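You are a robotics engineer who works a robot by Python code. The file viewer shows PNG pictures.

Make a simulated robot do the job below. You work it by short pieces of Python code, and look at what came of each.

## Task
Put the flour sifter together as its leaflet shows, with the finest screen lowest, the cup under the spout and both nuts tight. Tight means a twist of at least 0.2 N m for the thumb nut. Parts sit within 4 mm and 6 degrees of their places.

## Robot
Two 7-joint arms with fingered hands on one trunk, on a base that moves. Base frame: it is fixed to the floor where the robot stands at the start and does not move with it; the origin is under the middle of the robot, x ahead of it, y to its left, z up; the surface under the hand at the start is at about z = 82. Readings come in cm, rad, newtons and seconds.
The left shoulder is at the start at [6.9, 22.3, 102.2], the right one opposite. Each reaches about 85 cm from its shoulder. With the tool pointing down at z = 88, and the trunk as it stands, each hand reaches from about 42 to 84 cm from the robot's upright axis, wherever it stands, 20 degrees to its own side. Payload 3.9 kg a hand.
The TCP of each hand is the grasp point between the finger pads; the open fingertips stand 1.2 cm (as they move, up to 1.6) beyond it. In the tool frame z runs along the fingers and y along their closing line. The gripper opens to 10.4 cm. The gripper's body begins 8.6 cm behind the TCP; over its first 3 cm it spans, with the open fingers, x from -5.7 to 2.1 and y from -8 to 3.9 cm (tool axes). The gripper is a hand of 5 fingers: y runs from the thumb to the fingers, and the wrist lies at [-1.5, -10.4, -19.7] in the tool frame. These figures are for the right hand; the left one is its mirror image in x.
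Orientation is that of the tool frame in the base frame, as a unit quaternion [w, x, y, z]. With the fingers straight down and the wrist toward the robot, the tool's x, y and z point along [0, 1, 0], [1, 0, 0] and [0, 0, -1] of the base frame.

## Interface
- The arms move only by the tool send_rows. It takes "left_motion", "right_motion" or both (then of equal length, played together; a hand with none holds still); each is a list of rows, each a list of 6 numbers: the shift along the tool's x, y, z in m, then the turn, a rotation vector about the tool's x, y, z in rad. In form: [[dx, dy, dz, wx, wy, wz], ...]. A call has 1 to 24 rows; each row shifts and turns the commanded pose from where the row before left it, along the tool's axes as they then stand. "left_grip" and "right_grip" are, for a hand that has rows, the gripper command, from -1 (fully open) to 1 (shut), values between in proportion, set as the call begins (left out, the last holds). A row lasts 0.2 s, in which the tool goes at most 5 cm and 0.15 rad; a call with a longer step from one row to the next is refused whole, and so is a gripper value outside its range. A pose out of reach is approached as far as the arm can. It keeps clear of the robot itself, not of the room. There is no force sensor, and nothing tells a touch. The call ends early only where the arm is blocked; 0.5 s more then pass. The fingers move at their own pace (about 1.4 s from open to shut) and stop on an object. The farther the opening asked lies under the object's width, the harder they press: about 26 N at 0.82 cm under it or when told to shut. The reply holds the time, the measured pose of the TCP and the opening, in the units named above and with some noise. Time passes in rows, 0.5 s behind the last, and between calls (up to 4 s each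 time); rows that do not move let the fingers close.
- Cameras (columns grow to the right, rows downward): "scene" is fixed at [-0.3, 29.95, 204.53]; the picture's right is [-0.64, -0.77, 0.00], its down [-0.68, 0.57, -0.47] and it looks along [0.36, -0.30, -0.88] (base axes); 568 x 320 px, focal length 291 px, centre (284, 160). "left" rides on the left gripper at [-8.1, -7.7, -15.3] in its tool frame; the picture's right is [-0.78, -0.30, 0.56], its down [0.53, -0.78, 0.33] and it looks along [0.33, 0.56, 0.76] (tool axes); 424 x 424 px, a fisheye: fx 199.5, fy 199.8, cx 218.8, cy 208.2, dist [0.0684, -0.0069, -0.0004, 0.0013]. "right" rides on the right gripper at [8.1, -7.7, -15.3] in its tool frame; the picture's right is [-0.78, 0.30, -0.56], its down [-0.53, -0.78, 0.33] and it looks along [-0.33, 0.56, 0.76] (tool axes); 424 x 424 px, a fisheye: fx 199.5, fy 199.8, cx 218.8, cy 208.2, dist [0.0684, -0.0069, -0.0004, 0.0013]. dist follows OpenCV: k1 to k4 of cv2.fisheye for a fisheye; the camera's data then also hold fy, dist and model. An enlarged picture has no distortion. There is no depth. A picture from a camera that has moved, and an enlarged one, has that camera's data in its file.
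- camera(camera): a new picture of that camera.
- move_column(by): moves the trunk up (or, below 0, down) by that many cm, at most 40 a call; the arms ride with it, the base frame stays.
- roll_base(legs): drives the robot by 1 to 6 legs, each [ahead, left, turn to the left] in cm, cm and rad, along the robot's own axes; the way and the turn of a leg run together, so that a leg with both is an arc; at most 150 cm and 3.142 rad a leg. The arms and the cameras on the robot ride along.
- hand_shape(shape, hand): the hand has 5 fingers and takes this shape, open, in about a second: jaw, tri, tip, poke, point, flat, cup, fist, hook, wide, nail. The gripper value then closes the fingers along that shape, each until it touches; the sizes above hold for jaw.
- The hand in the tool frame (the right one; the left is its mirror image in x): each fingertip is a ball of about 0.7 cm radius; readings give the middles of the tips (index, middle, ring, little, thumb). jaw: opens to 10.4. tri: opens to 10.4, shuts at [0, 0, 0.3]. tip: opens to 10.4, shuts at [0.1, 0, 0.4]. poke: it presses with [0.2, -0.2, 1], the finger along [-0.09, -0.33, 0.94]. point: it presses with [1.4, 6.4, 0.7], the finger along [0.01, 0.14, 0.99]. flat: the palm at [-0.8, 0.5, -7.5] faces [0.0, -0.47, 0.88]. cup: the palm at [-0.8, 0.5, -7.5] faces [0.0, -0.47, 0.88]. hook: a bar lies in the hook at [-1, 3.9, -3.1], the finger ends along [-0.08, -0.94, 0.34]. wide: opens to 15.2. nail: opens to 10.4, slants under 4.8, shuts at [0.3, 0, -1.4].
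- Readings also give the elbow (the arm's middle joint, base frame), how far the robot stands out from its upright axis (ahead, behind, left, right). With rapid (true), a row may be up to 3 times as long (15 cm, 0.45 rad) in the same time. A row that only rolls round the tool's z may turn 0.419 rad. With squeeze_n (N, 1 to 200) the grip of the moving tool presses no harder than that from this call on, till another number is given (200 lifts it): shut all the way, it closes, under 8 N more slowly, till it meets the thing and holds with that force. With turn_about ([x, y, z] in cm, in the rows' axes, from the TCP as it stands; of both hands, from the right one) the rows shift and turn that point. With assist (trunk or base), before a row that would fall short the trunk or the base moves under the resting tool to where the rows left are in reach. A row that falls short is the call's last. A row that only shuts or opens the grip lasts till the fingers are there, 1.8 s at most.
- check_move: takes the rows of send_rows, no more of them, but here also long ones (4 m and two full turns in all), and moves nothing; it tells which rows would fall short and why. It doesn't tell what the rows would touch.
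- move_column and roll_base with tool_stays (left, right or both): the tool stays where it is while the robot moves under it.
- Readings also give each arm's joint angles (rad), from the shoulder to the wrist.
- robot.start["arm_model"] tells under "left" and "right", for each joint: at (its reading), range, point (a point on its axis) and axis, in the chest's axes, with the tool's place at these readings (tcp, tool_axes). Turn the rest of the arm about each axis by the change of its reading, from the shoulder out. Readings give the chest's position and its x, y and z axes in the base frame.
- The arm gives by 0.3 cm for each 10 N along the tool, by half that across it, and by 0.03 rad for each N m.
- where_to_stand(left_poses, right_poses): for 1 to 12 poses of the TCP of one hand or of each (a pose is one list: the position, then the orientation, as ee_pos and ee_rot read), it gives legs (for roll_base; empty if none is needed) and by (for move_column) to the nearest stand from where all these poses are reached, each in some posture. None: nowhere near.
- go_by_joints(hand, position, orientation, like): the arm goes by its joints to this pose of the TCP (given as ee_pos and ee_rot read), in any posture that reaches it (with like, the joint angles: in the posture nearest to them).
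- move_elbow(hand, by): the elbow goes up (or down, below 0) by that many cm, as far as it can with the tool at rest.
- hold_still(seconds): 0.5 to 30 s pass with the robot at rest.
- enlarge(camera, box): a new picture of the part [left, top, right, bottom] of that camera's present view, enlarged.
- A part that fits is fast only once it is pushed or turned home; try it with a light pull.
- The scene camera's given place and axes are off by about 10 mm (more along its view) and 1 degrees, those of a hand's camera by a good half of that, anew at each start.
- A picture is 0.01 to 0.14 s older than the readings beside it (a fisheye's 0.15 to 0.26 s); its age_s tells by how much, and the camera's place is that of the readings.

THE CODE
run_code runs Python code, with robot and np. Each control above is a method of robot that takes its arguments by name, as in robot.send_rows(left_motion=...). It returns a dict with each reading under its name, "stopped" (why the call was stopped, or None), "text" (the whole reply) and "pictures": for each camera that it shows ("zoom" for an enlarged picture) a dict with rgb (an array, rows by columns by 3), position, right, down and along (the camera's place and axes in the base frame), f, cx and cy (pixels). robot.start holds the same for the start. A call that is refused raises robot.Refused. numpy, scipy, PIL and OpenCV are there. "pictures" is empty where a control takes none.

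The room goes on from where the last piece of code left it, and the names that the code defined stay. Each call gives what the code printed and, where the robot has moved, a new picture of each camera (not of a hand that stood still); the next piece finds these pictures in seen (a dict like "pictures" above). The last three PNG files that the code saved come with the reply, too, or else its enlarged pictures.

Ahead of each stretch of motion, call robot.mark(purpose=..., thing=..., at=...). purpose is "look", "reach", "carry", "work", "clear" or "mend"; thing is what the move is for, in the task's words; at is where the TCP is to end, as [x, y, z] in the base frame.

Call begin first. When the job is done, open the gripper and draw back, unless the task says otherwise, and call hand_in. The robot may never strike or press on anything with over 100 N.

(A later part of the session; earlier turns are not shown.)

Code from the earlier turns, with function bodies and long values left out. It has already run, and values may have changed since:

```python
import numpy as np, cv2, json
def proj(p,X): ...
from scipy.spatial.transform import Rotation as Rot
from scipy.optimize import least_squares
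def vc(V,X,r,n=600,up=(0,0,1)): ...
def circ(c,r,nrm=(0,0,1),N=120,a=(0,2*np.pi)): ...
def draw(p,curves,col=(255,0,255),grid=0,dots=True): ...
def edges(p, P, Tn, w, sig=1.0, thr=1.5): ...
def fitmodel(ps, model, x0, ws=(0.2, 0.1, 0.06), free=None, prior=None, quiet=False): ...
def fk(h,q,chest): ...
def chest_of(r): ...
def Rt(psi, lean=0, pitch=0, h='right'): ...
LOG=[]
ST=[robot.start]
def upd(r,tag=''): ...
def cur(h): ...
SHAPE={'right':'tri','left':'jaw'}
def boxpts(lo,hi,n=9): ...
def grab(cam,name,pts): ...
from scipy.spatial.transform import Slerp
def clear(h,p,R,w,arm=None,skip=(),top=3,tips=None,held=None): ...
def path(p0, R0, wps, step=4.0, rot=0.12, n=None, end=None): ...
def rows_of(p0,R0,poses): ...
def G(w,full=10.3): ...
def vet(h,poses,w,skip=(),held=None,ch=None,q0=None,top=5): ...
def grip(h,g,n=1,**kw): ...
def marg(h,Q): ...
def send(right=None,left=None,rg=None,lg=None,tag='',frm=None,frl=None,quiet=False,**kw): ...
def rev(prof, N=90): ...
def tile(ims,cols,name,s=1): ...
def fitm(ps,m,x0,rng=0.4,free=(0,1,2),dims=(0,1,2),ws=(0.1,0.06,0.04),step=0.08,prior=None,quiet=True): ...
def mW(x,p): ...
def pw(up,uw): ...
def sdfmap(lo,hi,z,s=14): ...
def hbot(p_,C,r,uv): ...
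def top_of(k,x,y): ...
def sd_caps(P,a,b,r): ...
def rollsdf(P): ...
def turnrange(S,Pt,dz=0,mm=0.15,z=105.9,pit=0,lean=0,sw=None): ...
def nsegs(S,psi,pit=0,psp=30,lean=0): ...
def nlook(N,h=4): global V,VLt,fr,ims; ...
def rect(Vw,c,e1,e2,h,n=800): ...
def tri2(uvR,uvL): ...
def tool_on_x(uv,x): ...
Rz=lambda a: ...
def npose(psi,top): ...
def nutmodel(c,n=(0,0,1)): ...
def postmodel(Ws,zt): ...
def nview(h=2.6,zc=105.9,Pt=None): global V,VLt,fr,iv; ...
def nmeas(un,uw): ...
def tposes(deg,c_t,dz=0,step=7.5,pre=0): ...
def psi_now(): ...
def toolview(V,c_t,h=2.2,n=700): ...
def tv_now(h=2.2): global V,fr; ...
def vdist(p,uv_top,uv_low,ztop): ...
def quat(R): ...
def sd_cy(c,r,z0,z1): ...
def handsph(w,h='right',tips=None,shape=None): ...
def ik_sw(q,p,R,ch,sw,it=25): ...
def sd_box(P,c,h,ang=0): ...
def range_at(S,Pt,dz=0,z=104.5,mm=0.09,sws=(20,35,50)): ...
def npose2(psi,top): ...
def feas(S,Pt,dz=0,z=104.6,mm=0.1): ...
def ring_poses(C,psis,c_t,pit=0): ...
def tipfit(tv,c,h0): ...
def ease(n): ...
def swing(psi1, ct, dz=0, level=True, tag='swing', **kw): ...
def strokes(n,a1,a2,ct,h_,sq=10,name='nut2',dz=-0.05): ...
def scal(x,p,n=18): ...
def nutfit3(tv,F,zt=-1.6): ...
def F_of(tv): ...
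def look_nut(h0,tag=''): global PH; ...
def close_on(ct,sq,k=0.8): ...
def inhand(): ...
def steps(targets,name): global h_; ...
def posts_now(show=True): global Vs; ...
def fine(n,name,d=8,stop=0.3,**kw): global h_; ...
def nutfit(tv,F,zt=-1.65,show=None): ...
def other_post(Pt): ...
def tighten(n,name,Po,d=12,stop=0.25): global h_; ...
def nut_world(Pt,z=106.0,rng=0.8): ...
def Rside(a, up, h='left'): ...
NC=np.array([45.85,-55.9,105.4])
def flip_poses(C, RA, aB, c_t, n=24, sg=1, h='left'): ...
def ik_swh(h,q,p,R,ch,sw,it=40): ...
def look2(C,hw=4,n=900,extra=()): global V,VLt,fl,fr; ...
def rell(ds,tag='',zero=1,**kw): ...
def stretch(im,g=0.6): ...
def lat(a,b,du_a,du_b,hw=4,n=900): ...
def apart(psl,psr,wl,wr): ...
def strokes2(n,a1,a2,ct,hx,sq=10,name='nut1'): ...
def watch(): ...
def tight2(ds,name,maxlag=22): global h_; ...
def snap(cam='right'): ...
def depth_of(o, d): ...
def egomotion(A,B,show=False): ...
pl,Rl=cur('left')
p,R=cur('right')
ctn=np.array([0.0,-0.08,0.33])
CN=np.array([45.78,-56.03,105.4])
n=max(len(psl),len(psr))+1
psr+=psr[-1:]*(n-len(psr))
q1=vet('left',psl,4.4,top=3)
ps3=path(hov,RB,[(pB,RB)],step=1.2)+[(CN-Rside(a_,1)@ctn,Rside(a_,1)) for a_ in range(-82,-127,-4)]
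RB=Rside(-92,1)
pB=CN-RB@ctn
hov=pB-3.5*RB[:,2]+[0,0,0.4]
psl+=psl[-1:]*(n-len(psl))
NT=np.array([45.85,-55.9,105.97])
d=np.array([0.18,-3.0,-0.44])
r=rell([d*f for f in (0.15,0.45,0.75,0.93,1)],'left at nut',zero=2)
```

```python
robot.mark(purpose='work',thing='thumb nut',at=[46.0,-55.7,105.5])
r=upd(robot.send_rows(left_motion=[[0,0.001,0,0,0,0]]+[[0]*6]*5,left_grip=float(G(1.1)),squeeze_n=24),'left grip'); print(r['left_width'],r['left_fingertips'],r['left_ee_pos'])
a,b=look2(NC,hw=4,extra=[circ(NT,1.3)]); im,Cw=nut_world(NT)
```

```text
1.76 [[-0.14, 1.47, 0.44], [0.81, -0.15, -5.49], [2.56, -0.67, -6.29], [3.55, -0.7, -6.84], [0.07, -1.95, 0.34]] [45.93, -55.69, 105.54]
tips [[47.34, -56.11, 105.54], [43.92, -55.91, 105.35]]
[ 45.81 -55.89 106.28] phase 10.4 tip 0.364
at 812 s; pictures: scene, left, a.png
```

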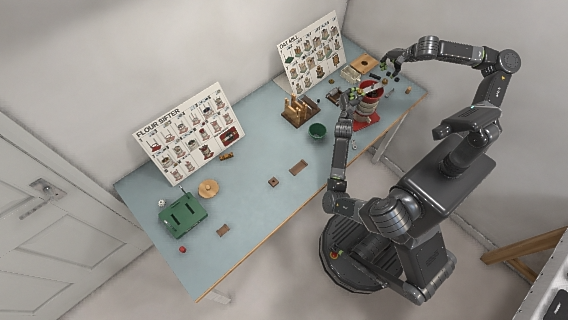

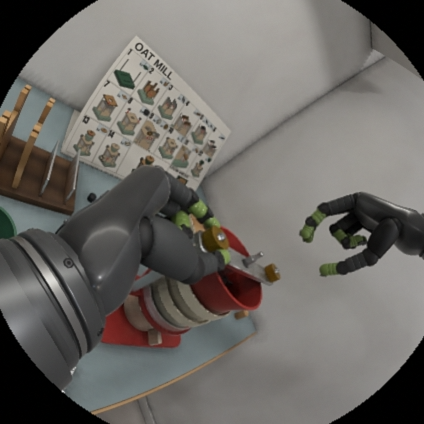

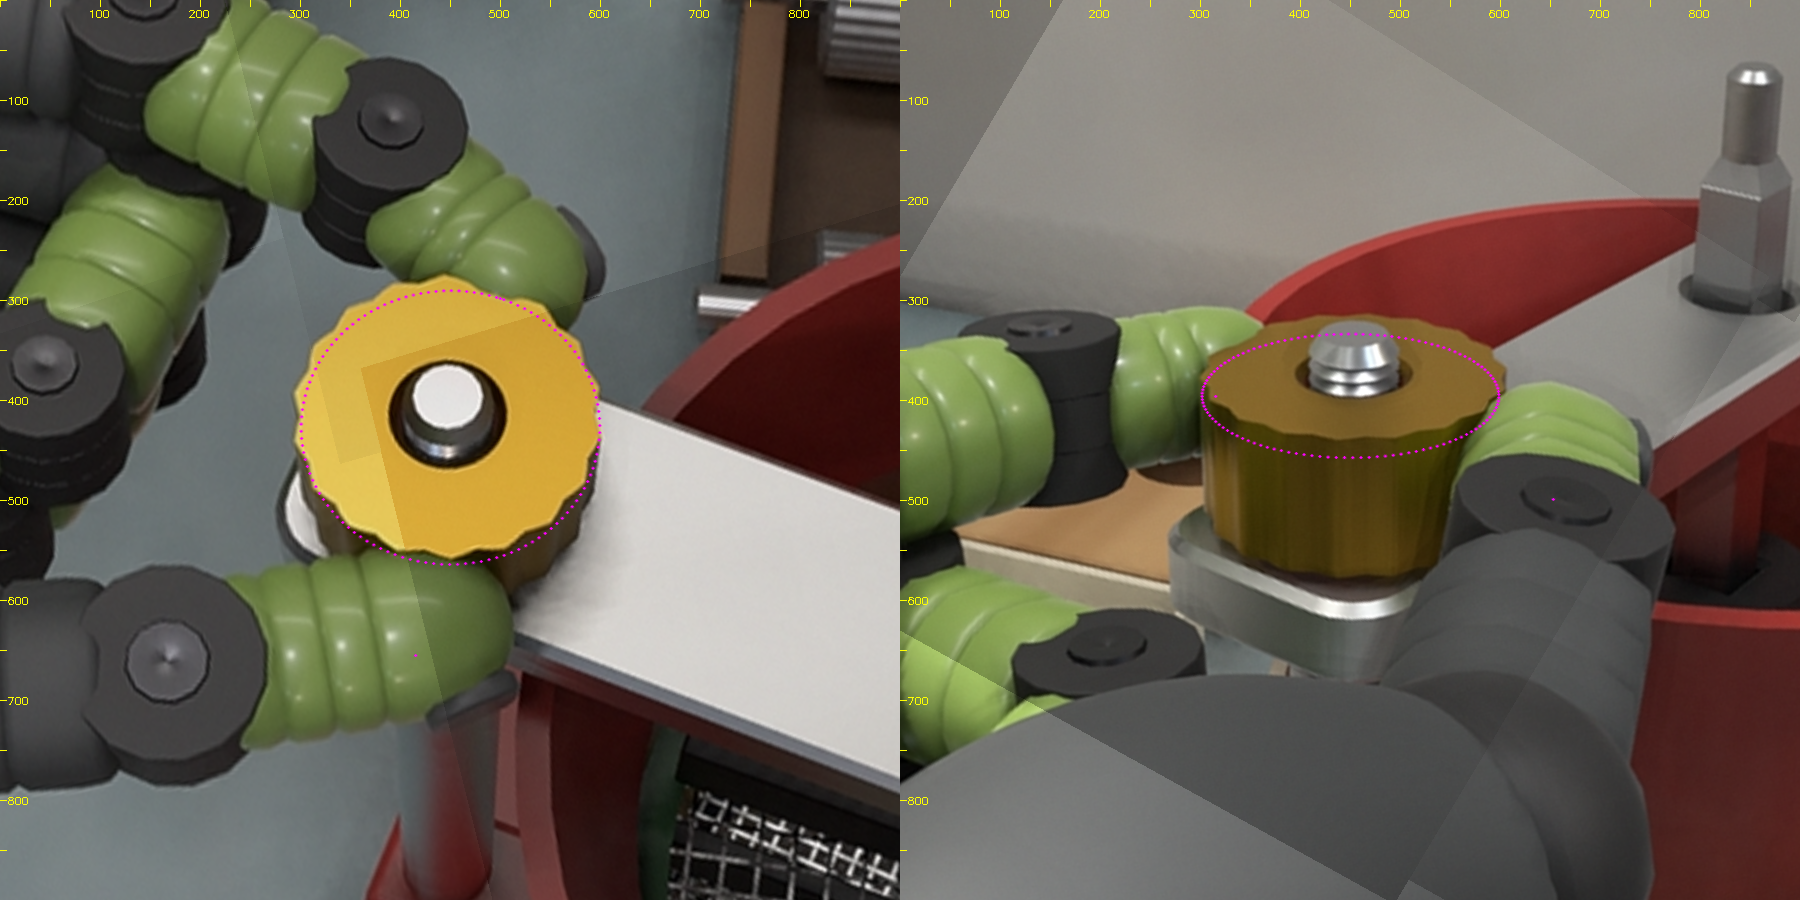

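```python
def nutw(Pt,cam='right',rng=0.5,h0=0.37):
    Vv=grab(cam,'tmp2',boxpts(Pt-[2.5,2.5,1.5],Pt+[2.5,2.5,0.5],3)); a=vc(Vv,Pt,3.2,800)
    x0=fitm([a],rev([(0.515,0),(1.295,0)],N=400),Pt,rng=rng,free=(0,1),dims=(0,1),step=0.05,ws=(0.08,0.05))[:3]; best=None
    for ph in np.radians(np.arange(0,20,2.0)):
        P,T=scal(np.r_[x0,ph],a)[0]; m,n,ok=edges(a,P,T,0.05); e=np.einsum('ij,ij->i',proj(a,P)-m,n)[ok]; s=np.mean(np.minimum(abs(e-np.median(e)),3))
        if best is None or s<best[0]: best=(s,ph)
    x=fitmodel([a],scal,np.r_[x0,best[1]],ws=(0.05,0.035,0.03),quiet=True,free=(0,1,3))
    return draw(a,[scal(x,a)[0][0][::4]]),x[:3],np.degrees(x[3])%20
def side_twist(h,ds,c_t,Pt,Po,cam,name):
    o=[]; im,c_0,ph0=nutw(Pt,cam); o0=nutw(Po,cam)[1:]; o.append(im); tot=0; print('start',np.round(c_0,2),round(ph0,1),np.round(o0[0],2),round(o0[1],1))
    for d in ds:
        p,R=cur(h); C=p+R@c_t; m=int(np.ceil(d/3)); ps=[(C+Rz(-d*f)@(p-C),Rz(-d*f)@R) for f in list(np.arange(1,m+1)/m)+[1,1]]
        r=send(**{h:ps,'frm' if h=='right' else 'frl':(p,R)},tag=name+' side twist',quiet=True)
        im,c_,ph=nutw(Pt,cam); o.append(im); t=(ph0-ph+4)%20-4; ph0=ph; tot+=t; o1=nutw(Po,cam)[1:]
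        print('   nut turned %.1f of %d (all %.1f); nut moved'%(t,d,tot),np.round((c_-c_0)[:2],2),'other',np.round((o1[0]-o0[0])[:2],2),'%.1f'%((o0[1]-o1[1]+10)%20-10),r[h+'_width'],r[h+'_fingertips'][0],r[h+'_fingertips'][4])
        if r['stopped'] or np.linalg.norm((c_-c_0)[:2])>0.35 or np.linalg.norm((o1[0]-o0[0])[:2])>0.4: break
    tile([cv2.resize(i,(620,620),interpolation=cv2.INTER_AREA) for i in o[-6:]],3,'a.png')
NTL=np.array([45.85,-55.88,106.0]); NTR=np.array([43.0,-69.45,106.0]); cS=np.array([0,-0.2,0.3])
side_twist('left',[8,8],cS,NTL,NTR,'right','nut1')
```

```text
start [ 45.91 -55.85 106.  ] 10.5 [ 43.01 -69.5  106.  ] 18.7
  err left [ 0.03  0.01 -0.13] [-0.14 -0.1   0.54]
   nut turned 4.8 of 8 (all 4.8); nut moved [ 0.02 -0.04] other [-0.01 -0.03] 0.1 1.81 [-0.08, 1.45, 0.42] [-0.1, -1.99, 0.31]
  err left [0.09 0.29 0.03] [-0.13  0.02  0.04]
   nut turned -0.7 of 8 (all 4.1); nut moved [-0.03 -0.12] other [-0.03 -0.  ] 0.3 1.84 [-0.08, 1.45, 0.42] [-0.05, -1.99, 0.3]
at 815 s; pictures: scene, left, a.png
```

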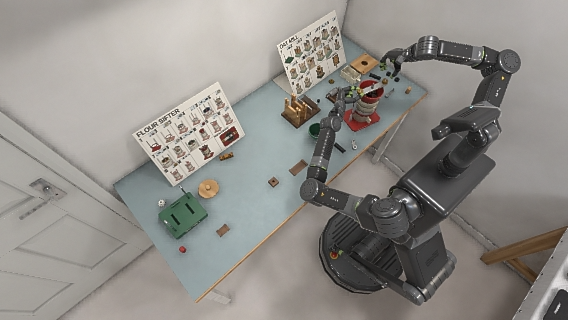

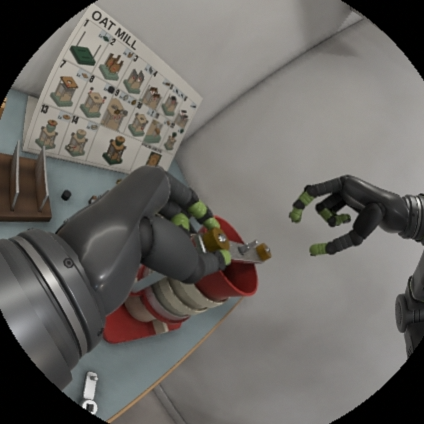

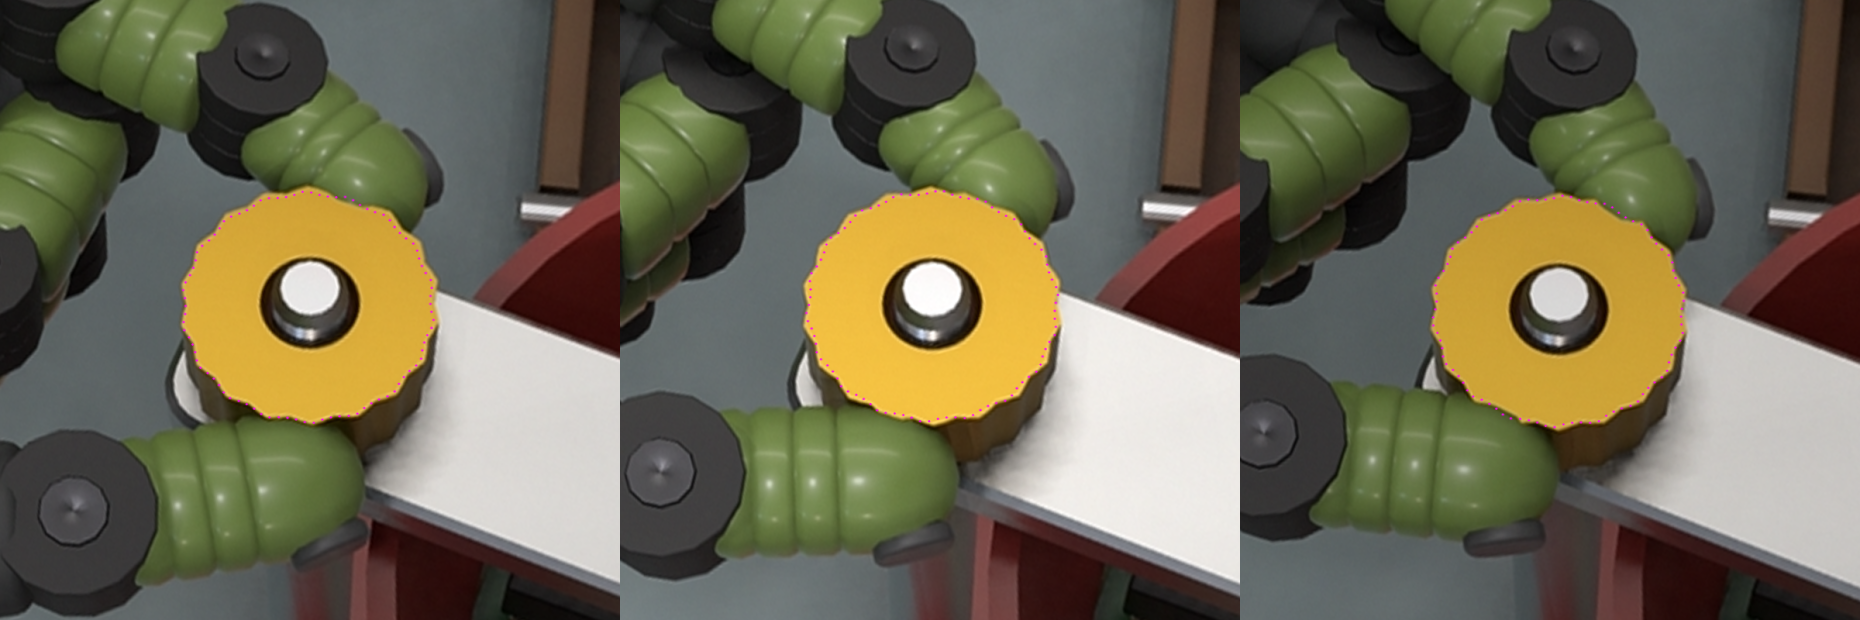

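```python
def nutw(Pt,cam='right',rng=0.5,h0=0.37):
    Vv=grab(cam,'tmp2',boxpts(Pt-[2.5,2.5,1.5],Pt+[2.5,2.5,0.5],3)); a=vc(Vv,Pt,2.4,800)
    x0=fitm([a],rev([(0.52,0),(1.31,0)],N=400),Pt,rng=rng,free=(0,1),dims=(0,1),step=0.05,ws=(0.08,0.05))[:3]
    t=np.linspace(0,2*np.pi,720,endpoint=False); rr=np.arange(1.12,1.52,0.004)
    P=x0+np.stack([np.outer(np.cos(t),rr),np.outer(np.sin(t),rr),np.zeros((720,len(rr)))],-1); uv=proj(a,P.reshape(-1,3)).reshape(720,-1,2).astype(np.float32)
    I=cv2.remap(cv2.GaussianBlur(a['rgb'],(0,0),1.2).astype(np.float32),uv[...,0],uv[...,1],cv2.INTER_LINEAR); g=np.linalg.norm(np.gradient(I,axis=1),axis=2); re=rr[g.argmax(1)]
    A=np.c_[np.ones(720),np.cos(t),np.sin(t),np.cos(2*t),np.sin(2*t),np.cos(18*t),np.sin(18*t)]
    s=least_squares(lambda x:A@x-re,np.r_[np.median(re),np.zeros(6)],loss='cauchy',f_scale=0.01).x; ph=np.degrees(np.arctan2(s[6],s[5]))/18%20
    c_=x0+[s[1],s[2],0]; rid=np.radians(ph+20*np.arange(18))
    return draw(a,[c_+np.c_[np.cos(rid),np.sin(rid),0*rid]*(s[0]+0.04)]),c_,ph
i1,c_,ph=nutw(NTL); print(c_,ph); i2,c2,ph2=nutw(NTR); print(c2,ph2); nut_world(NT); tile([i1,i2],2,'a.png')
```

```text
[ 45.8799776  -55.96533755 106.        ] 9.38510811208697
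[ 42.95226792 -69.51077608 106.        ] 18.835888626251872
[ 45.86 -55.96 106.04] phase 9.5 tip 0.365
at 815 s; pictures: a.png
```

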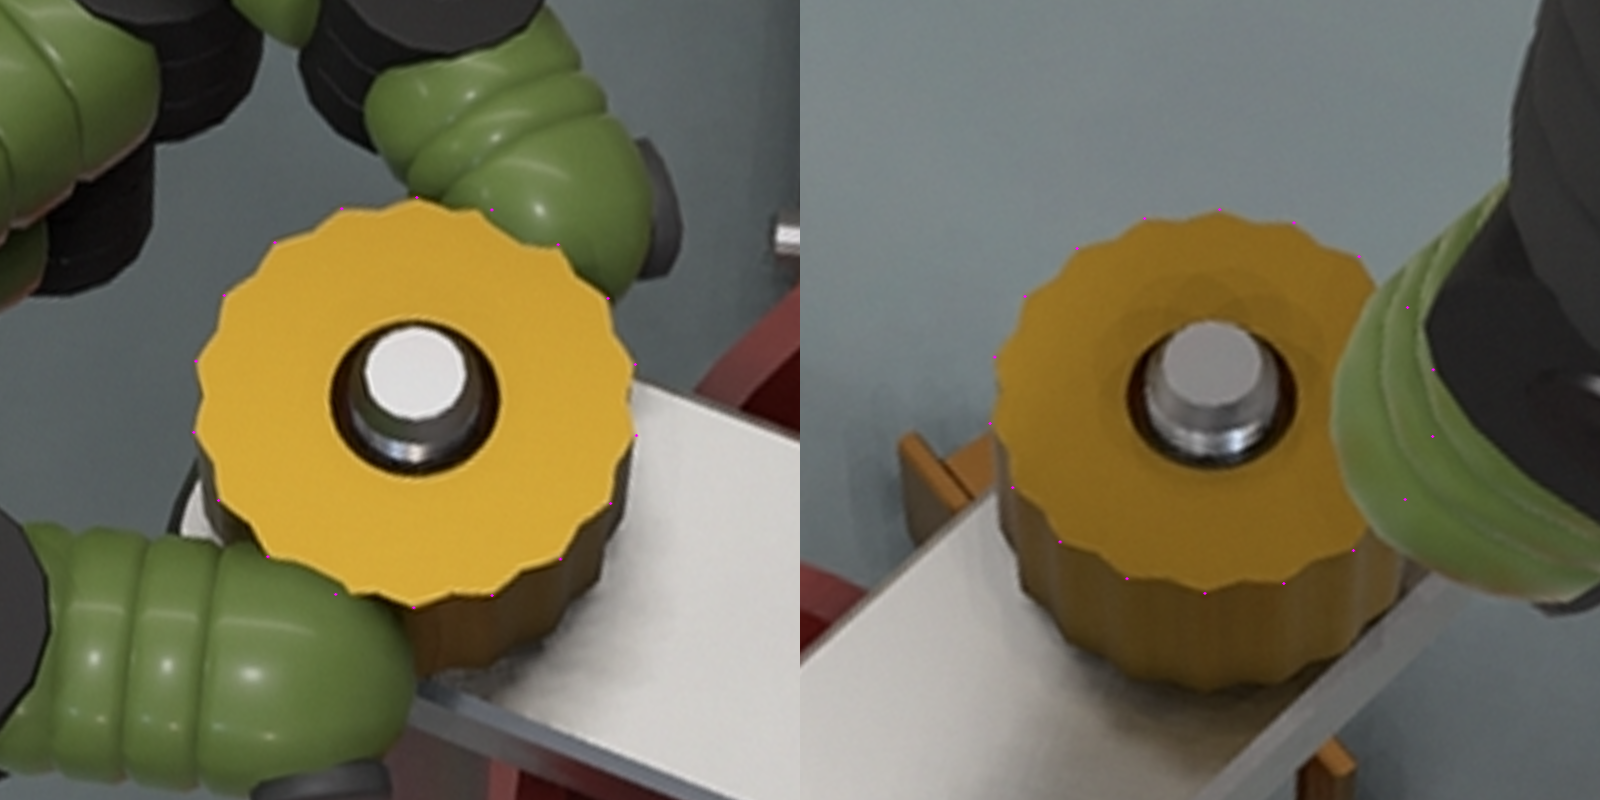

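```python
side_twist('left',[9],cS,NTL,NTR,'right','nut1')
```

```text
start [ 45.88 -55.96 106.  ] 9.4 [ 42.95 -69.51 106.  ] 18.8
  err left [ 0.02 -0.11 -0.02] [-0.   -0.19 -0.29]
   nut turned 3.5 of 9 (all 3.5); nut moved [-0.02  0.06] other [-0.02  0.04] -0.0 1.93 [-0.04, 1.51, 0.35] [-0.13, -2.11, 0.31]
at 816 s; pictures: scene, left, a.png
```

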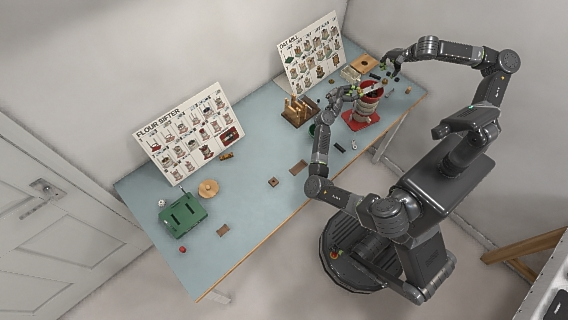

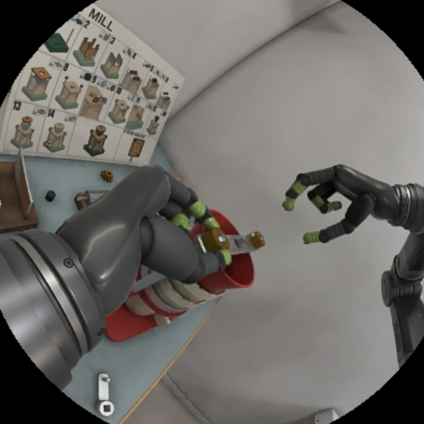

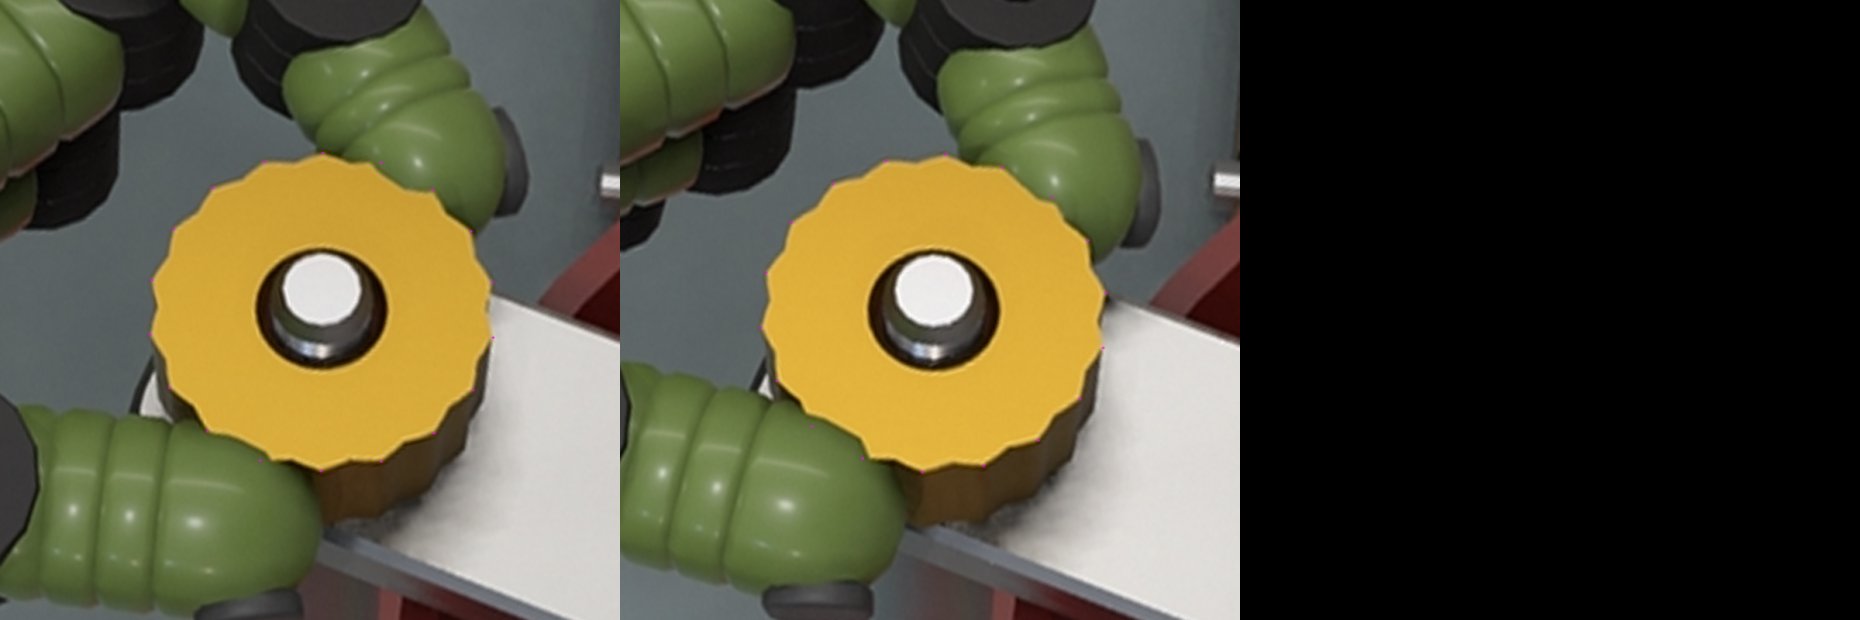

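```python
side_twist('left',[9],cS,NTL,NTR,'right','nut1'); print(ST[0]['left_joint angles'])
```

```text
start [ 45.86 -55.91 106.  ] 5.9 [ 42.93 -69.46 106.  ] 18.9
  err left [0.01 0.02 0.  ] [0.14 0.25 0.5 ]
   nut turned 6.4 of 9 (all 6.4); nut moved [-0.02 -0.  ] other [-0.02 -0.01] -0.0 1.93 [-0.16, 1.49, 0.25] [-0.13, -2.11, 0.31]
[0.939, 0.038, -0.82, 1.15, 2.012, -0.826, 0.307]
at 817 s; pictures: scene, left, a.png
```

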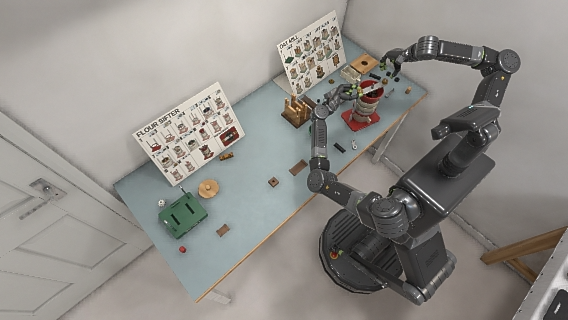

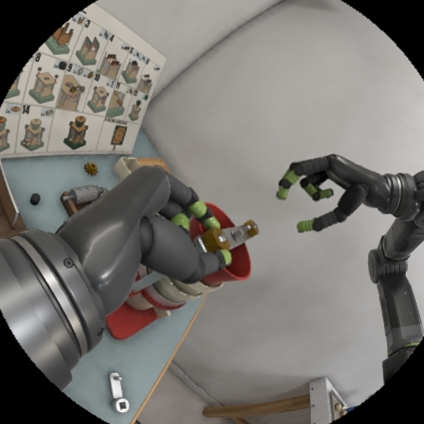

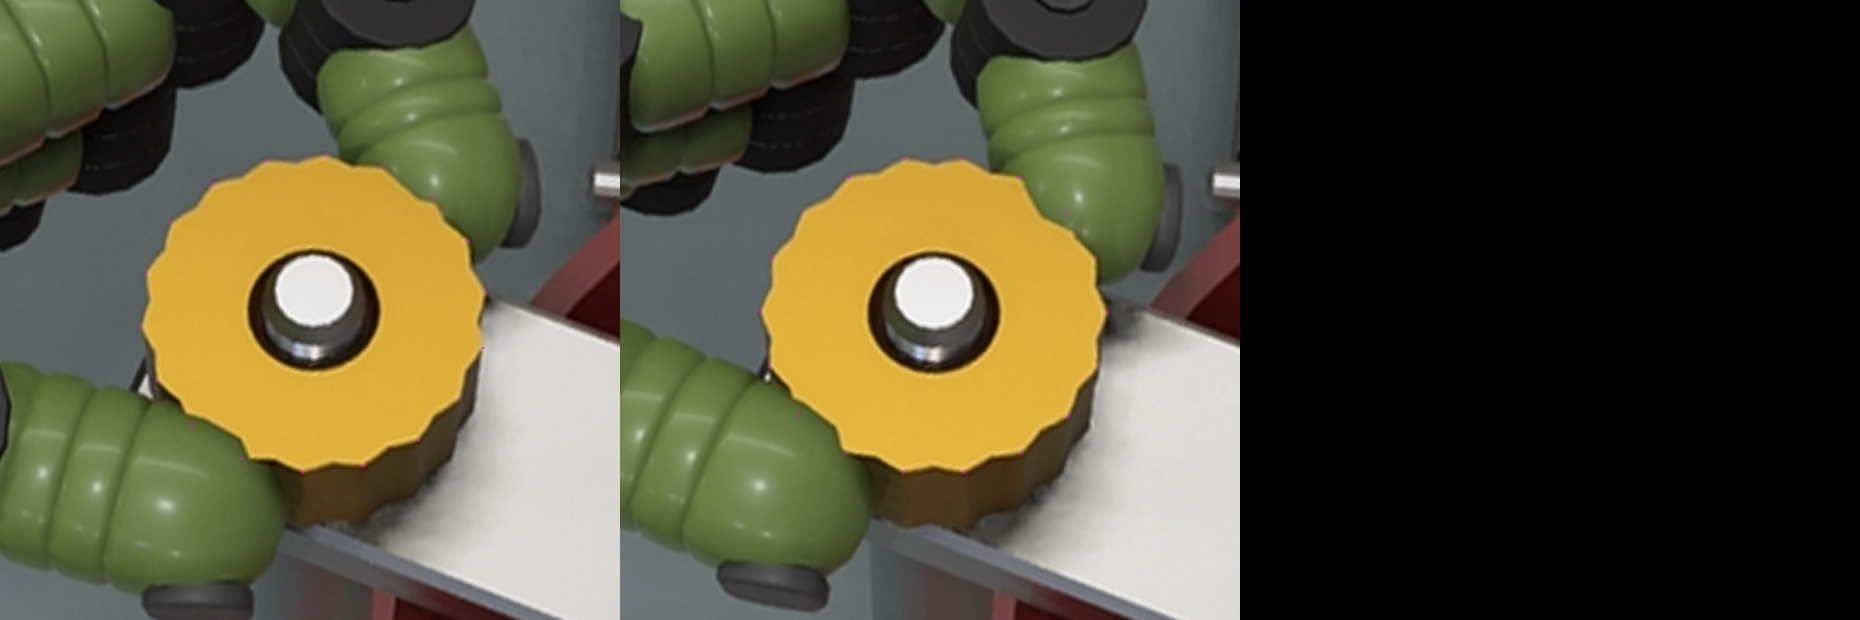

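```python
def Rq(q): return Rot.from_quat(np.r_[q[1:],q[0]]).as_matrix()
for t,r_,_ in LOG:
    if 607<r_['time']<640 or 794<r_['time']<807:
        R_=Rq(r_['right_ee_rot']); print(r_['time'],t,r_['stopped'],r_['right_ee_pos'],'psi %.2f'%np.degrees(np.arctan2(R_[1,1],R_[0,1])),'z',np.round(np.degrees(R_[:2,2]),2),r_['right_joint angles'],r_['right_width'])
for t,r_,_ in LOG[-7:]:
    R_=Rq(r_['left_ee_rot']); print(r_['time'],t,r_['left_ee_pos'],'az %.2f'%np.degrees(np.arctan2(R_[1,2],R_[0,2])),'x',np.round(np.degrees(R_[:2,0]),2),r_['left_joint angles'],r_['left_width'])
rs=[robot.camera(camera='scene') for _ in range(4)]
for r_ in rs: print(r_.get('time'),r_.get('left_ee_pos'),r_.get('left_joint angles'),r_.get('left_fingertips'))
```

```text
608.0 nut2 tighten None [43.02, -69.77, 104.28] psi -9.08 z [ 0.31 -0.19] [1.47, 1.281, -1.354, 2.068, 1.058, -1.299, 0.981] 1.88
608.9 nut2 tighten None [42.98, -69.86, 104.3] psi -16.83 z [ 0.39 -0.14] [1.468, 1.25, -1.353, 2.082, 1.0, -1.396, 1.138] 1.88
609.8 nut2 tighten None [42.87, -69.81, 104.35] psi -25.00 z [ 0.28 -0.23] [1.468, 1.208, -1.351, 2.087, 0.96, -1.51, 1.293] 1.88
610.9 nut2 tighten None [42.64, -69.88, 104.37] psi -38.66 z [ 0.05 -0.36] [1.468, 1.127, -1.347, 2.072, 0.925, -1.7, 1.522] 1.87
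612.0 nut2 tighten None [42.39, -69.94, 104.31] psi -53.06 z [-0.04 -0.62] [1.463, 1.044, -1.34, 2.025, 0.923, -1.881, 1.744] 1.89
613.7 grip None [42.88, -69.54, 104.18] psi -53.53 z [ 0.03 -0.47] [1.463, 1.035, -1.342, 2.016, 0.92, -1.885, 1.751] 3.59
616.3 nut2 back None [43.18, -69.55, 104.27] psi 19.95 z [-0.09  0.07] [1.375, 1.335, -1.248, 1.944, 1.4, -1.075, 0.284] 3.59
618.0 grip trim None [43.23, -69.66, 104.4] psi 19.95 z [0. 0.] [1.374, 1.333, -1.246, 1.941, 1.4, -1.073, 0.281] 1.99
619.6 grip None [43.11, -69.74, 104.25] psi 19.95 z [-0.16 -0.03] [1.374, 1.333, -1.248, 1.944, 1.396, -1.073, 0.284] 3.65
621.3 rise None [43.21, -69.49, 108.46] psi 28.25 z [ 0.2  -0.12] [1.435, 1.311, -1.18, 1.88, 1.559, -1.169, 0.072] 3.65
622.2 tri None [43.22, -69.49, 108.46] psi 28.25 z [ 0.2  -0.12] [1.435, 1.311, -1.18, 1.88, 1.559, -1.169, 0.073] 9.42
625.2 tri hover None [43.1, -69.42, 107.22] psi 28.25 z [ 0.2  -0.12] [1.408, 1.318, -1.19, 1.892, 1.541, -1.136, 0.077] 3.83
626.9 tri down None [42.99, -69.47, 105.74] psi 16.26 z [0. 0.] [1.386, 1.323, -1.21, 1.97, 1.358, -1.14, 0.386] 3.83
629.4 grip trim None [42.98, -69.55, 105.86] psi 16.26 z [0.16 0.02] [1.386, 1.328, -1.208, 1.972, 1.361, -1.136, 0.382] 1.91
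631.0 nut2 tighten None [43.02, -69.32, 105.9] psi 3.97 z [-0.08 -0.08] [1.391, 1.302, -1.21, 2.028, 1.208, -1.236, 0.677] 1.8
632.0 nut2 tighten None [43.02, -69.27, 105.79] psi -7.95 z [0.09 0.08] [1.393, 1.265, -1.21, 2.068, 1.089, -1.36, 0.941] 1.65
633.1 nut2 tighten None [43.06, -69.27, 105.78] psi -17.57 z [0.21 0.3 ] [1.396, 1.223, -1.21, 2.082, 1.018, -1.478, 1.127] 1.77
634.6 nut2 tighten None [43.14, -69.47, 106.02] psi -28.41 z [ 0.37 -0.18] [1.405, 1.164, -1.213, 2.079, 0.958, -1.625, 1.309] 0.55
638.3 ease off None [43.83, -69.69, 109.23] psi -28.15 z [ 0.02 -0.26] [1.499, 1.141, -1.244, 2.025, 1.012, -1.648, 1.269] 0.0
639.2 nail None [43.85, -69.71, 109.21] psi -28.15 z [ 0.02 -0.26] [1.499, 1.141, -1.244, 2.023, 1.012, -1.648, 1.267] 9.27
794.6 grip trim None [45.96, -55.88, 105.88] psi 61.98 z [0.03 0.11] [1.901, 0.97, -1.737, 1.712, 1.993, -1.023, -0.417] 1.86
796.3 nut1 tighten None [45.81, -55.78, 105.83] psi 31.95 z [ 0.3  -0.17] [2.061, 0.984, -1.892, 1.92, 1.573, -0.942, 0.412] 1.83
797.8 nut1 tighten None [45.79, -55.8, 105.84] psi 12.18 z [ 0.2  -0.31] [2.11, 0.934, -1.941, 2.004, 1.339, -1.063, 0.941] 1.82
798.9 nut1 tighten None [45.79, -55.79, 105.83] psi -2.75 z [-0.16  0.  ] [2.115, 0.867, -1.941, 2.019, 1.26, -1.215, 1.267] 1.81
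800.0 nut1 tighten None [45.8, -55.73, 105.82] psi -17.73 z [0. 0.] [2.126, 0.778, -1.962, 2.005, 1.244, -1.367, 1.557] 1.78
801.1 nut1 tighten None [45.85, -55.7, 105.88] psi -29.84 z [ 0.21 -0.14] [2.119, 0.705, -1.957, 1.97, 1.267, -1.494, 1.761] 1.81
802.2 nut1 tighten None [45.83, -55.7, 105.87] psi -41.48 z [0.1  0.05] [2.121, 0.637, -1.969, 1.923, 1.323, -1.595, 1.944] 1.8
803.5 nut1 tighten None [45.87, -55.66, 105.91] psi -51.57 z [ 0.15 -0.07] [2.107, 0.581, -1.962, 1.866, 1.375, -1.684, 2.087] 1.55
804.7 nut1 tighten None [46.01, -55.6, 105.96] psi -61.65 z [ 0.17 -0.19] [2.107, 0.52, -1.974, 1.791, 1.45, -1.756, 2.224] 1.54
806.1 grip None [45.82, -55.77, 105.91] psi -61.65 z [ 0.08 -0.33] [2.105, 0.522, -1.976, 1.791, 1.452, -1.756, 2.22] 4.02
809.1 left to nut1 [45.83, -52.57, 105.92] az -91.66 x [-0.17 -0.05] [0.569, 0.079, -0.698, 1.761, 0.674, -0.538, 1.386] 4.52
810.6 left at nut [46.03, -55.51, 105.64] az -91.83 x [-0.12 -0.11] [0.576, -0.005, -0.714, 1.688, 0.618, -0.52, 1.377] 4.52
812.3 left grip [45.93, -55.69, 105.54] az -91.89 x [-0.29  0.06] [0.576, -0.007, -0.714, 1.684, 0.62, -0.522, 1.379] 1.76
813.6 nut1 side twist [46.0, -55.71, 105.41] az -99.35 x [-0.18 -0.04] [0.747, 0.126, -0.867, 1.602, 0.974, -0.401, 1.274] 1.81
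815.3 nut1 side twist [46.12, -55.46, 105.44] az -107.31 x [-0.2  -0.14] [0.906, 0.197, -1.018, 1.491, 1.595, -0.332, 0.838] 1.84
816.4 nut1 side twist [46.17, -55.62, 105.42] az -116.60 x [-0.03 -0.11] [0.895, 0.115, -0.89, 1.335, 1.888, -0.59, 0.473] 1.93
817.4 nut1 side twist [46.2, -55.65, 105.42] az -125.09 x [-0.29  0.03] [0.939, 0.038, -0.82, 1.15, 2.012, -0.826, 0.307] 1.93
None None None None
None None None None
None None None None
None None None None
at 817 s; pictures: none, as the robot has not moved
```

```python
def brisk(h,d,c_t,Pt,Po,cam,name,step=8.3):
    im0,c_0,ph0=nutw(Pt,cam); o0=nutw(Po,cam)[1:]
    p,R=cur(h); C=p+R@c_t; m=int(np.ceil(d/step)); ps=[(C+Rz(-d*f)@(p-C),Rz(-d*f)@R) for f in list(np.arange(1,m+1)/m)+[1,1]]
    r=send(**{h:ps,'frm' if h=='right' else 'frl':(p,R)},tag=name+' side twist',quiet=True)
    im,c_,ph=nutw(Pt,cam); t=(ph0-ph+2)%20-2; o1=nutw(Po,cam)[1:]
    print('   phase %.1f -> %.1f: nut turned %.1f (mod 20) of %d; nut moved'%(ph0,ph,t,d),np.round((c_-c_0)[:2],2),'other',np.round((o1[0]-o0[0])[:2],2),'%.1f'%((o0[1]-o1[1]+10)%20-10),r[h+'_width'],r[h+'_fingertips'][0],r[h+'_fingertips'][4],r[h+'_joint angles'])
    tile([im0,im],2,'a.png')
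pl,Rl=cur('left'); C=pl+Rl@cS; ps=[(C+Rz(-d_)@(pl-C),Rz(-d_)@Rl) for d_ in (5,10,16.5)]
vet('left',ps,1.9,skip=('nutL','postL'),top=4); ck=robot.check_move(left_motion=rows_of(pl,Rl,ps).tolist())['text']; print(ck)
if ck.startswith('every row'): brisk('left',16.5,cS,NTL,NTR,'right','nut1')
```

```text
rows 3 margin 0.23 (row 2 j2) dq 0.27 q [1.15, -0.17, -0.76, 0.57, 2.17, -1.29, 0.02] sw 35 elb [29.0, -21.0, 105.0] [(0.2, 'bar', 'thumb', 0), (1.3, 'hopper', 'thumb', 0), (4.0, 'ring1', 'little', 2), (4.6, 'shaft', 'index', 2)]
every row is in reach
left fingertips at the last pose, as now bent (base frame): [[46.9, -57.1, 105.7], [50.8, -52.0, 104.7], [51.2, -51.3, 103.0], [51.4, -51.0, 101.8], [44.8, -54.4, 105.6]]
  err left [-0.34 -0.34  0.15] [-0.27 -0.07 -0.87]
   phase 19.4 -> 15.9: nut turned 3.5 (mod 20) of 16; nut moved [0.04 0.1 ] other [0.04 0.11] 0.1 1.85 [-0.06, 1.39, 0.3] [0.01, -1.92, 0.33] [1.169, -0.143, -0.88, 0.585, 2.299, -1.265, -0.003]
at 818 s; pictures: scene, left, a.png
```

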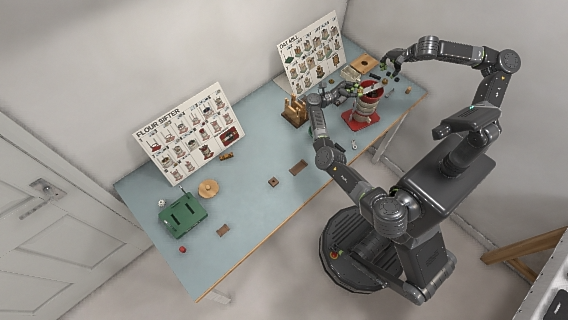

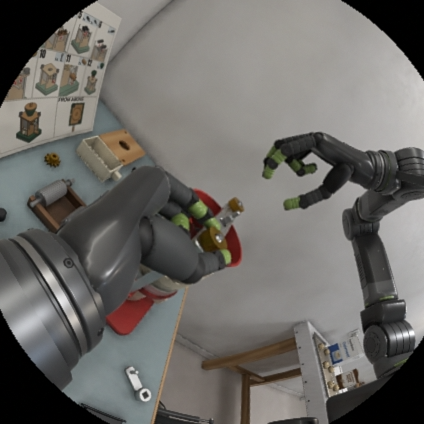

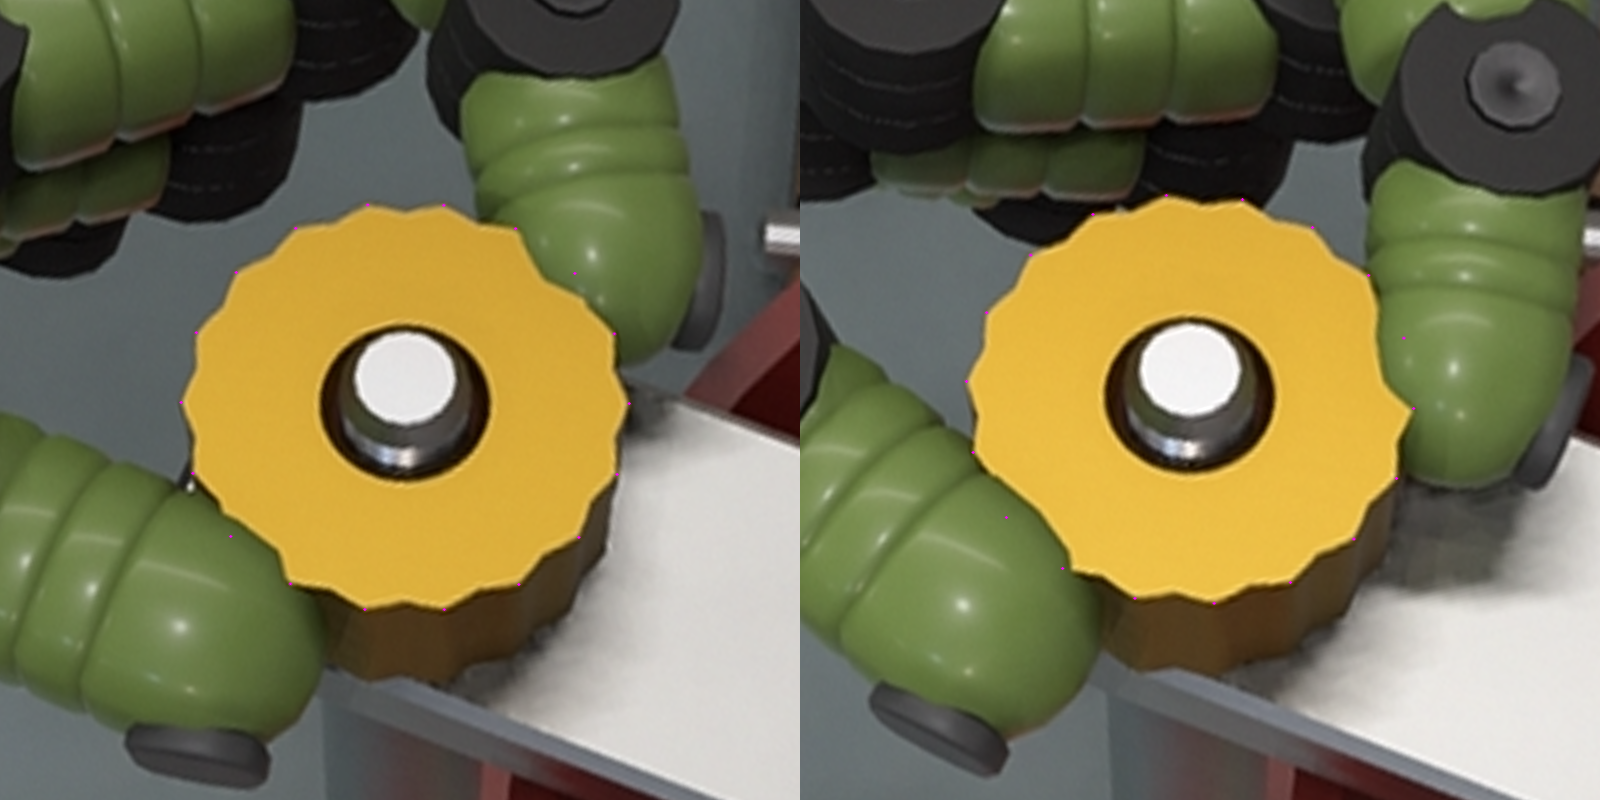

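```python
robot.mark(purpose='clear',thing='thumb nut',at=[44,-37,108])
r=grip('left',G(4.4)); i1,c_,ph=nutw(NTL); print('after release',c_,ph); nut_world(NT)
pl,Rl=cur('left'); p,R=cur('right'); ch=chest_of(ST[0]); qr=np.array(ST[0]['right_joint angles'])
sv=SHAPE['right']; SHAPE['right']='tip'
CR2=np.array([42.95,-69.48,105.38]); cR=np.array([0.05,-0.15,0.33])
for a_ in (105,95,80,65,50,40):
    Rr=Rside(a_,1,'right'); print(a_,clear('right',CR2-Rr@cR,Rr,2.0,skip=('nutR','postR'),top=3),clear('right',CR2-Rr@cR,Rr,4.4,skip=('nutR','postR'),top=2))
    for sw in (20,45,70):
        q=ik_swh('right',[0.6,0.3,-0.7,1.7,0.9,-0.5,1.2],CR2-Rr@cR,Rr,ch,sw)
        if q is not None: Ps=fk('right',q,ch)[2]; print('     ',sw,np.round(q,2),'m %.2f'%marg('right',q[None]),np.round(Ps[3]))
SHAPE['right']=sv
```

```text
grip t 820.8 None w 4.37 [[0.01, 2.95, 0.48], [0.88, -0.46, -4.83], [2.48, -0.68, -5.52], [3.59, -0.86, -6.17], [-0.01, -3.09, 0.33]]
after release [ 45.85614284 -55.88310825 106.        ] 16.31916352062188
[ 45.8  -55.89 106.12] phase 16.4 tip 0.375
105 [(0.2, 'bar', 'thumb'), (1.2, 'hopper', 'index'), (4.6, 'ring1', 'little')] [(0.6, 'bar', 'middle'), (1.2, 'hopper', 'index')]
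      20 [ 0.5   0.6   0.34  1.27  1.96 -1.66  0.35] m 0.35 [ 13. -78.  95.]
      45 [ 0.44  0.85  0.01  1.27  2.31 -1.43  0.21] m 0.55 [ 10. -83.  99.]
      70 [ 0.53  1.09 -0.42  1.27  2.71 -1.27 -0.01] m 0.16 [  8. -87. 105.]
95 [(0.2, 'bar', 'thumb'), (1.2, 'hopper', 'index'), (4.8, 'ring1', 'little')] [(0.8, 'bar', 'middle'), (1.2, 'hopper', 'index')]
      20 [ 0.36  0.57  0.43  1.46  1.9  -1.49  0.43] m 0.51 [ 10. -77.  93.]
      45 [ 0.26  0.84  0.16  1.46  2.25 -1.23  0.28] m 0.61 [  6. -83.  97.]
      70 [ 0.26  1.11 -0.18  1.46  2.68 -1.04  0.02] m 0.18 [  4. -88. 104.]
80 [(0.3, 'bar', 'thumb'), (1.1, 'hopper', 'thumb'), (5.1, 'ring1', 'little')] [(1.1, 'bar', 'middle'), (1.2, 'hopper', 'index')]
      20 [ 0.19  0.5   0.54  1.72  1.76 -1.25  0.55] m 0.75 [  5. -75.  90.]
      45 [ 0.03  0.78  0.33  1.72  2.1  -0.93  0.42] m 0.76 [  1. -82.  95.]
      70 [-0.1   1.09  0.13  1.72  2.6  -0.69  0.08] m 0.26 [ -1. -88. 103.]
65 [(0.3, 'bar', 'thumb'), (1.1, 'hopper', 'thumb'), (5.1, 'ring1', 'little')] [(1.1, 'bar', 'index'), (1.1, 'hopper', 'thumb')]
      20 [ 0.06  0.41  0.58  1.95  1.54 -1.02  0.71] m 0.56 [  1. -72.  89.]
      45 [-0.14  0.71  0.42  1.95  1.8  -0.65  0.66] m 0.56 [ -3. -80.  94.]
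      70 [-0.33  1.04  0.3   1.95  2.39 -0.32  0.26] m 0.47 [ -5. -87. 102.]
50 [(0.2, 'bar', 'thumb'), (1.0, 'hopper', 'thumb'), (5.1, 'ring1', 'little')] [(0.9, 'bar', 'index'), (1.0, 'hopper', 'thumb')]
      20 [-0.05  0.32  0.55  2.15  1.18 -0.81  0.96] m 0.36 [ -2. -70.  87.]
      45 [-0.24  0.65  0.41  2.15  1.15 -0.44  1.23] m 0.36 [ -6. -79.  93.]
      70 [-0.43  0.99  0.31  2.15  0.28 -0.14  2.31] m 0.36 [ -7. -86. 102.]
40 [(0.1, 'bar', 'thumb'), (1.0, 'hopper', 'thumb'), (4.9, 'ring1', 'little')] [(0.7, 'bar', 'thumb'), (1.0, 'hopper', 'thumb')]
      20 [-0.1   0.28  0.48  2.26  0.82 -0.7   1.23] m 0.26 [ -3. -68.  87.]
      45 [-0.27  0.62  0.34  2.26  0.47 -0.45  1.84] m 0.26 [ -7. -78.  93.]
      70 [-0.42  0.99  0.23  2.26 -0.31 -0.41  2.85] m 0.15 [ -7. -86. 101.]
at 821 s; pictures: scene, left, 4140_zoom.png, 4142_zoom.png
```

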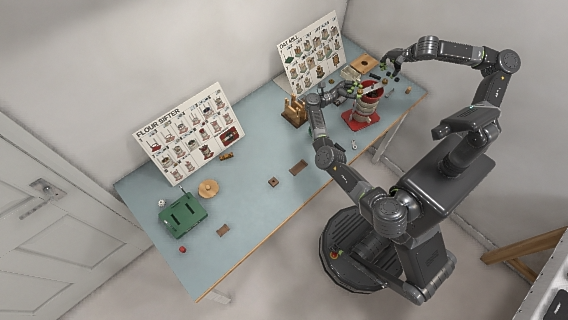

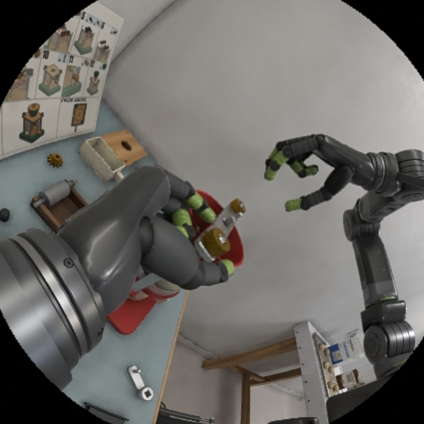

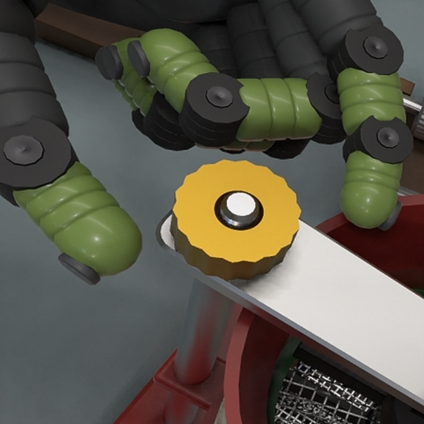

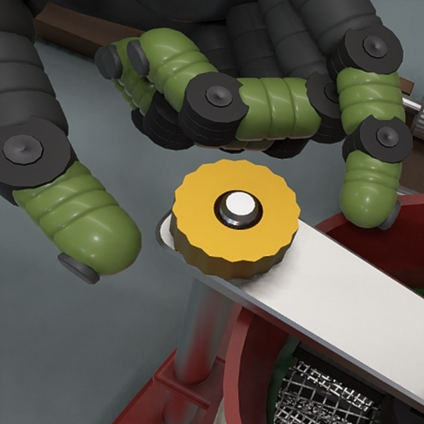

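```python
RB=Rside(96,1,'right'); pB=CR2-RB@cR; hov=pB-3.3*RB[:,2]+[0,0,0.4]
mid=Slerp([0,1],Rot.from_matrix(np.array([R,RB])))(0.65).as_matrix()
psr=path(p,R,[(np.array([43.3,-73,110.5]),mid),(hov-0.5*RB[:,2]+[0,0,1.2],RB),(hov,RB)],step=3,rot=0.13)
psl=path(pl,Rl,[(pl-3*Rl[:,2]+[0,0,0.6],Rz(8)@Rl),(np.array([45.,-39,108.5]),Rside(-104,1))],step=2.5); n=max(len(psl),len(psr))+1
psl+=psl[-1:]*(n-len(psl)); psr+=psr[-1:]*(n-len(psr))
SHAPE['right']='tip'; q1=vet('right',psr,6,top=5); vet('left',psl,4.4,skip=('nutL','postL'),top=3)
ps3=path(hov,RB,[(pB,RB)],step=1.2)+[(CR2-Rside(a_,1,'right')@cR,Rside(a_,1,'right')) for a_ in range(92,48,-4)]; vet('right',ps3,4.2,skip=('nutR','postR'),q0=q1,top=4); SHAPE['right']='tri'
print(n,robot.check_move(right_motion=rows_of(p,R,psr+[(pB,RB),ps3[-6],ps3[-1]]).tolist())['text'])
```

```text
rows 16 margin -0.62 (row 14 j5) dq 0.21 q [1.58, 1.35, -2.01, 1.31, 3.48, -1.15, -0.49] sw 112 elb [8.0, -90.0, 117.0] [(2.8, 'bar', 'index', 14), (2.9, 'nutR', 'thumb', 14), (3.6, 'hopper', 'index', 14), (3.6, 'postR', 'index', 14), (4.8, 'wallR', 'wrist', 13)]
  rows 16 margin 0.27 (row 0 j2) dq 0.22 q [0.91, 0.69, -1.0, 1.82, 1.98, -0.3, 0.69] sw 64 elb [20.0, 6.0, 102.0] [(0.8, 'bar', 'thumb', 0), (1.6, 'hopper', 'index', 0), (4.9, 'ring1', 'little', 0)]
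  rows 16 margin -2.15 (row 15 j5) dq 0.25 q [1.56, 1.65, -2.05, 2.13, 5.01, -0.52, -2.1] sw 108 elb [-2.0, -91.0, 117.0] [(0.8, 'bar', 'middle', 4), (1.0, 'hopper', 'thumb', 14), (4.8, 'ring1', 'little', 4), (5.2, 'shaft', 'thumb', 15)]
16 every row is in reach
right fingertips at the last pose, as now bent (base frame): [[45.3, -71.1, 106.1], [45.2, -71.1, 104.5], [38.9, -73.8, 102.8], [38.5, -74.2, 101.7], [40.9, -67.8, 105.3]]
at 821 s; pictures: scene
```

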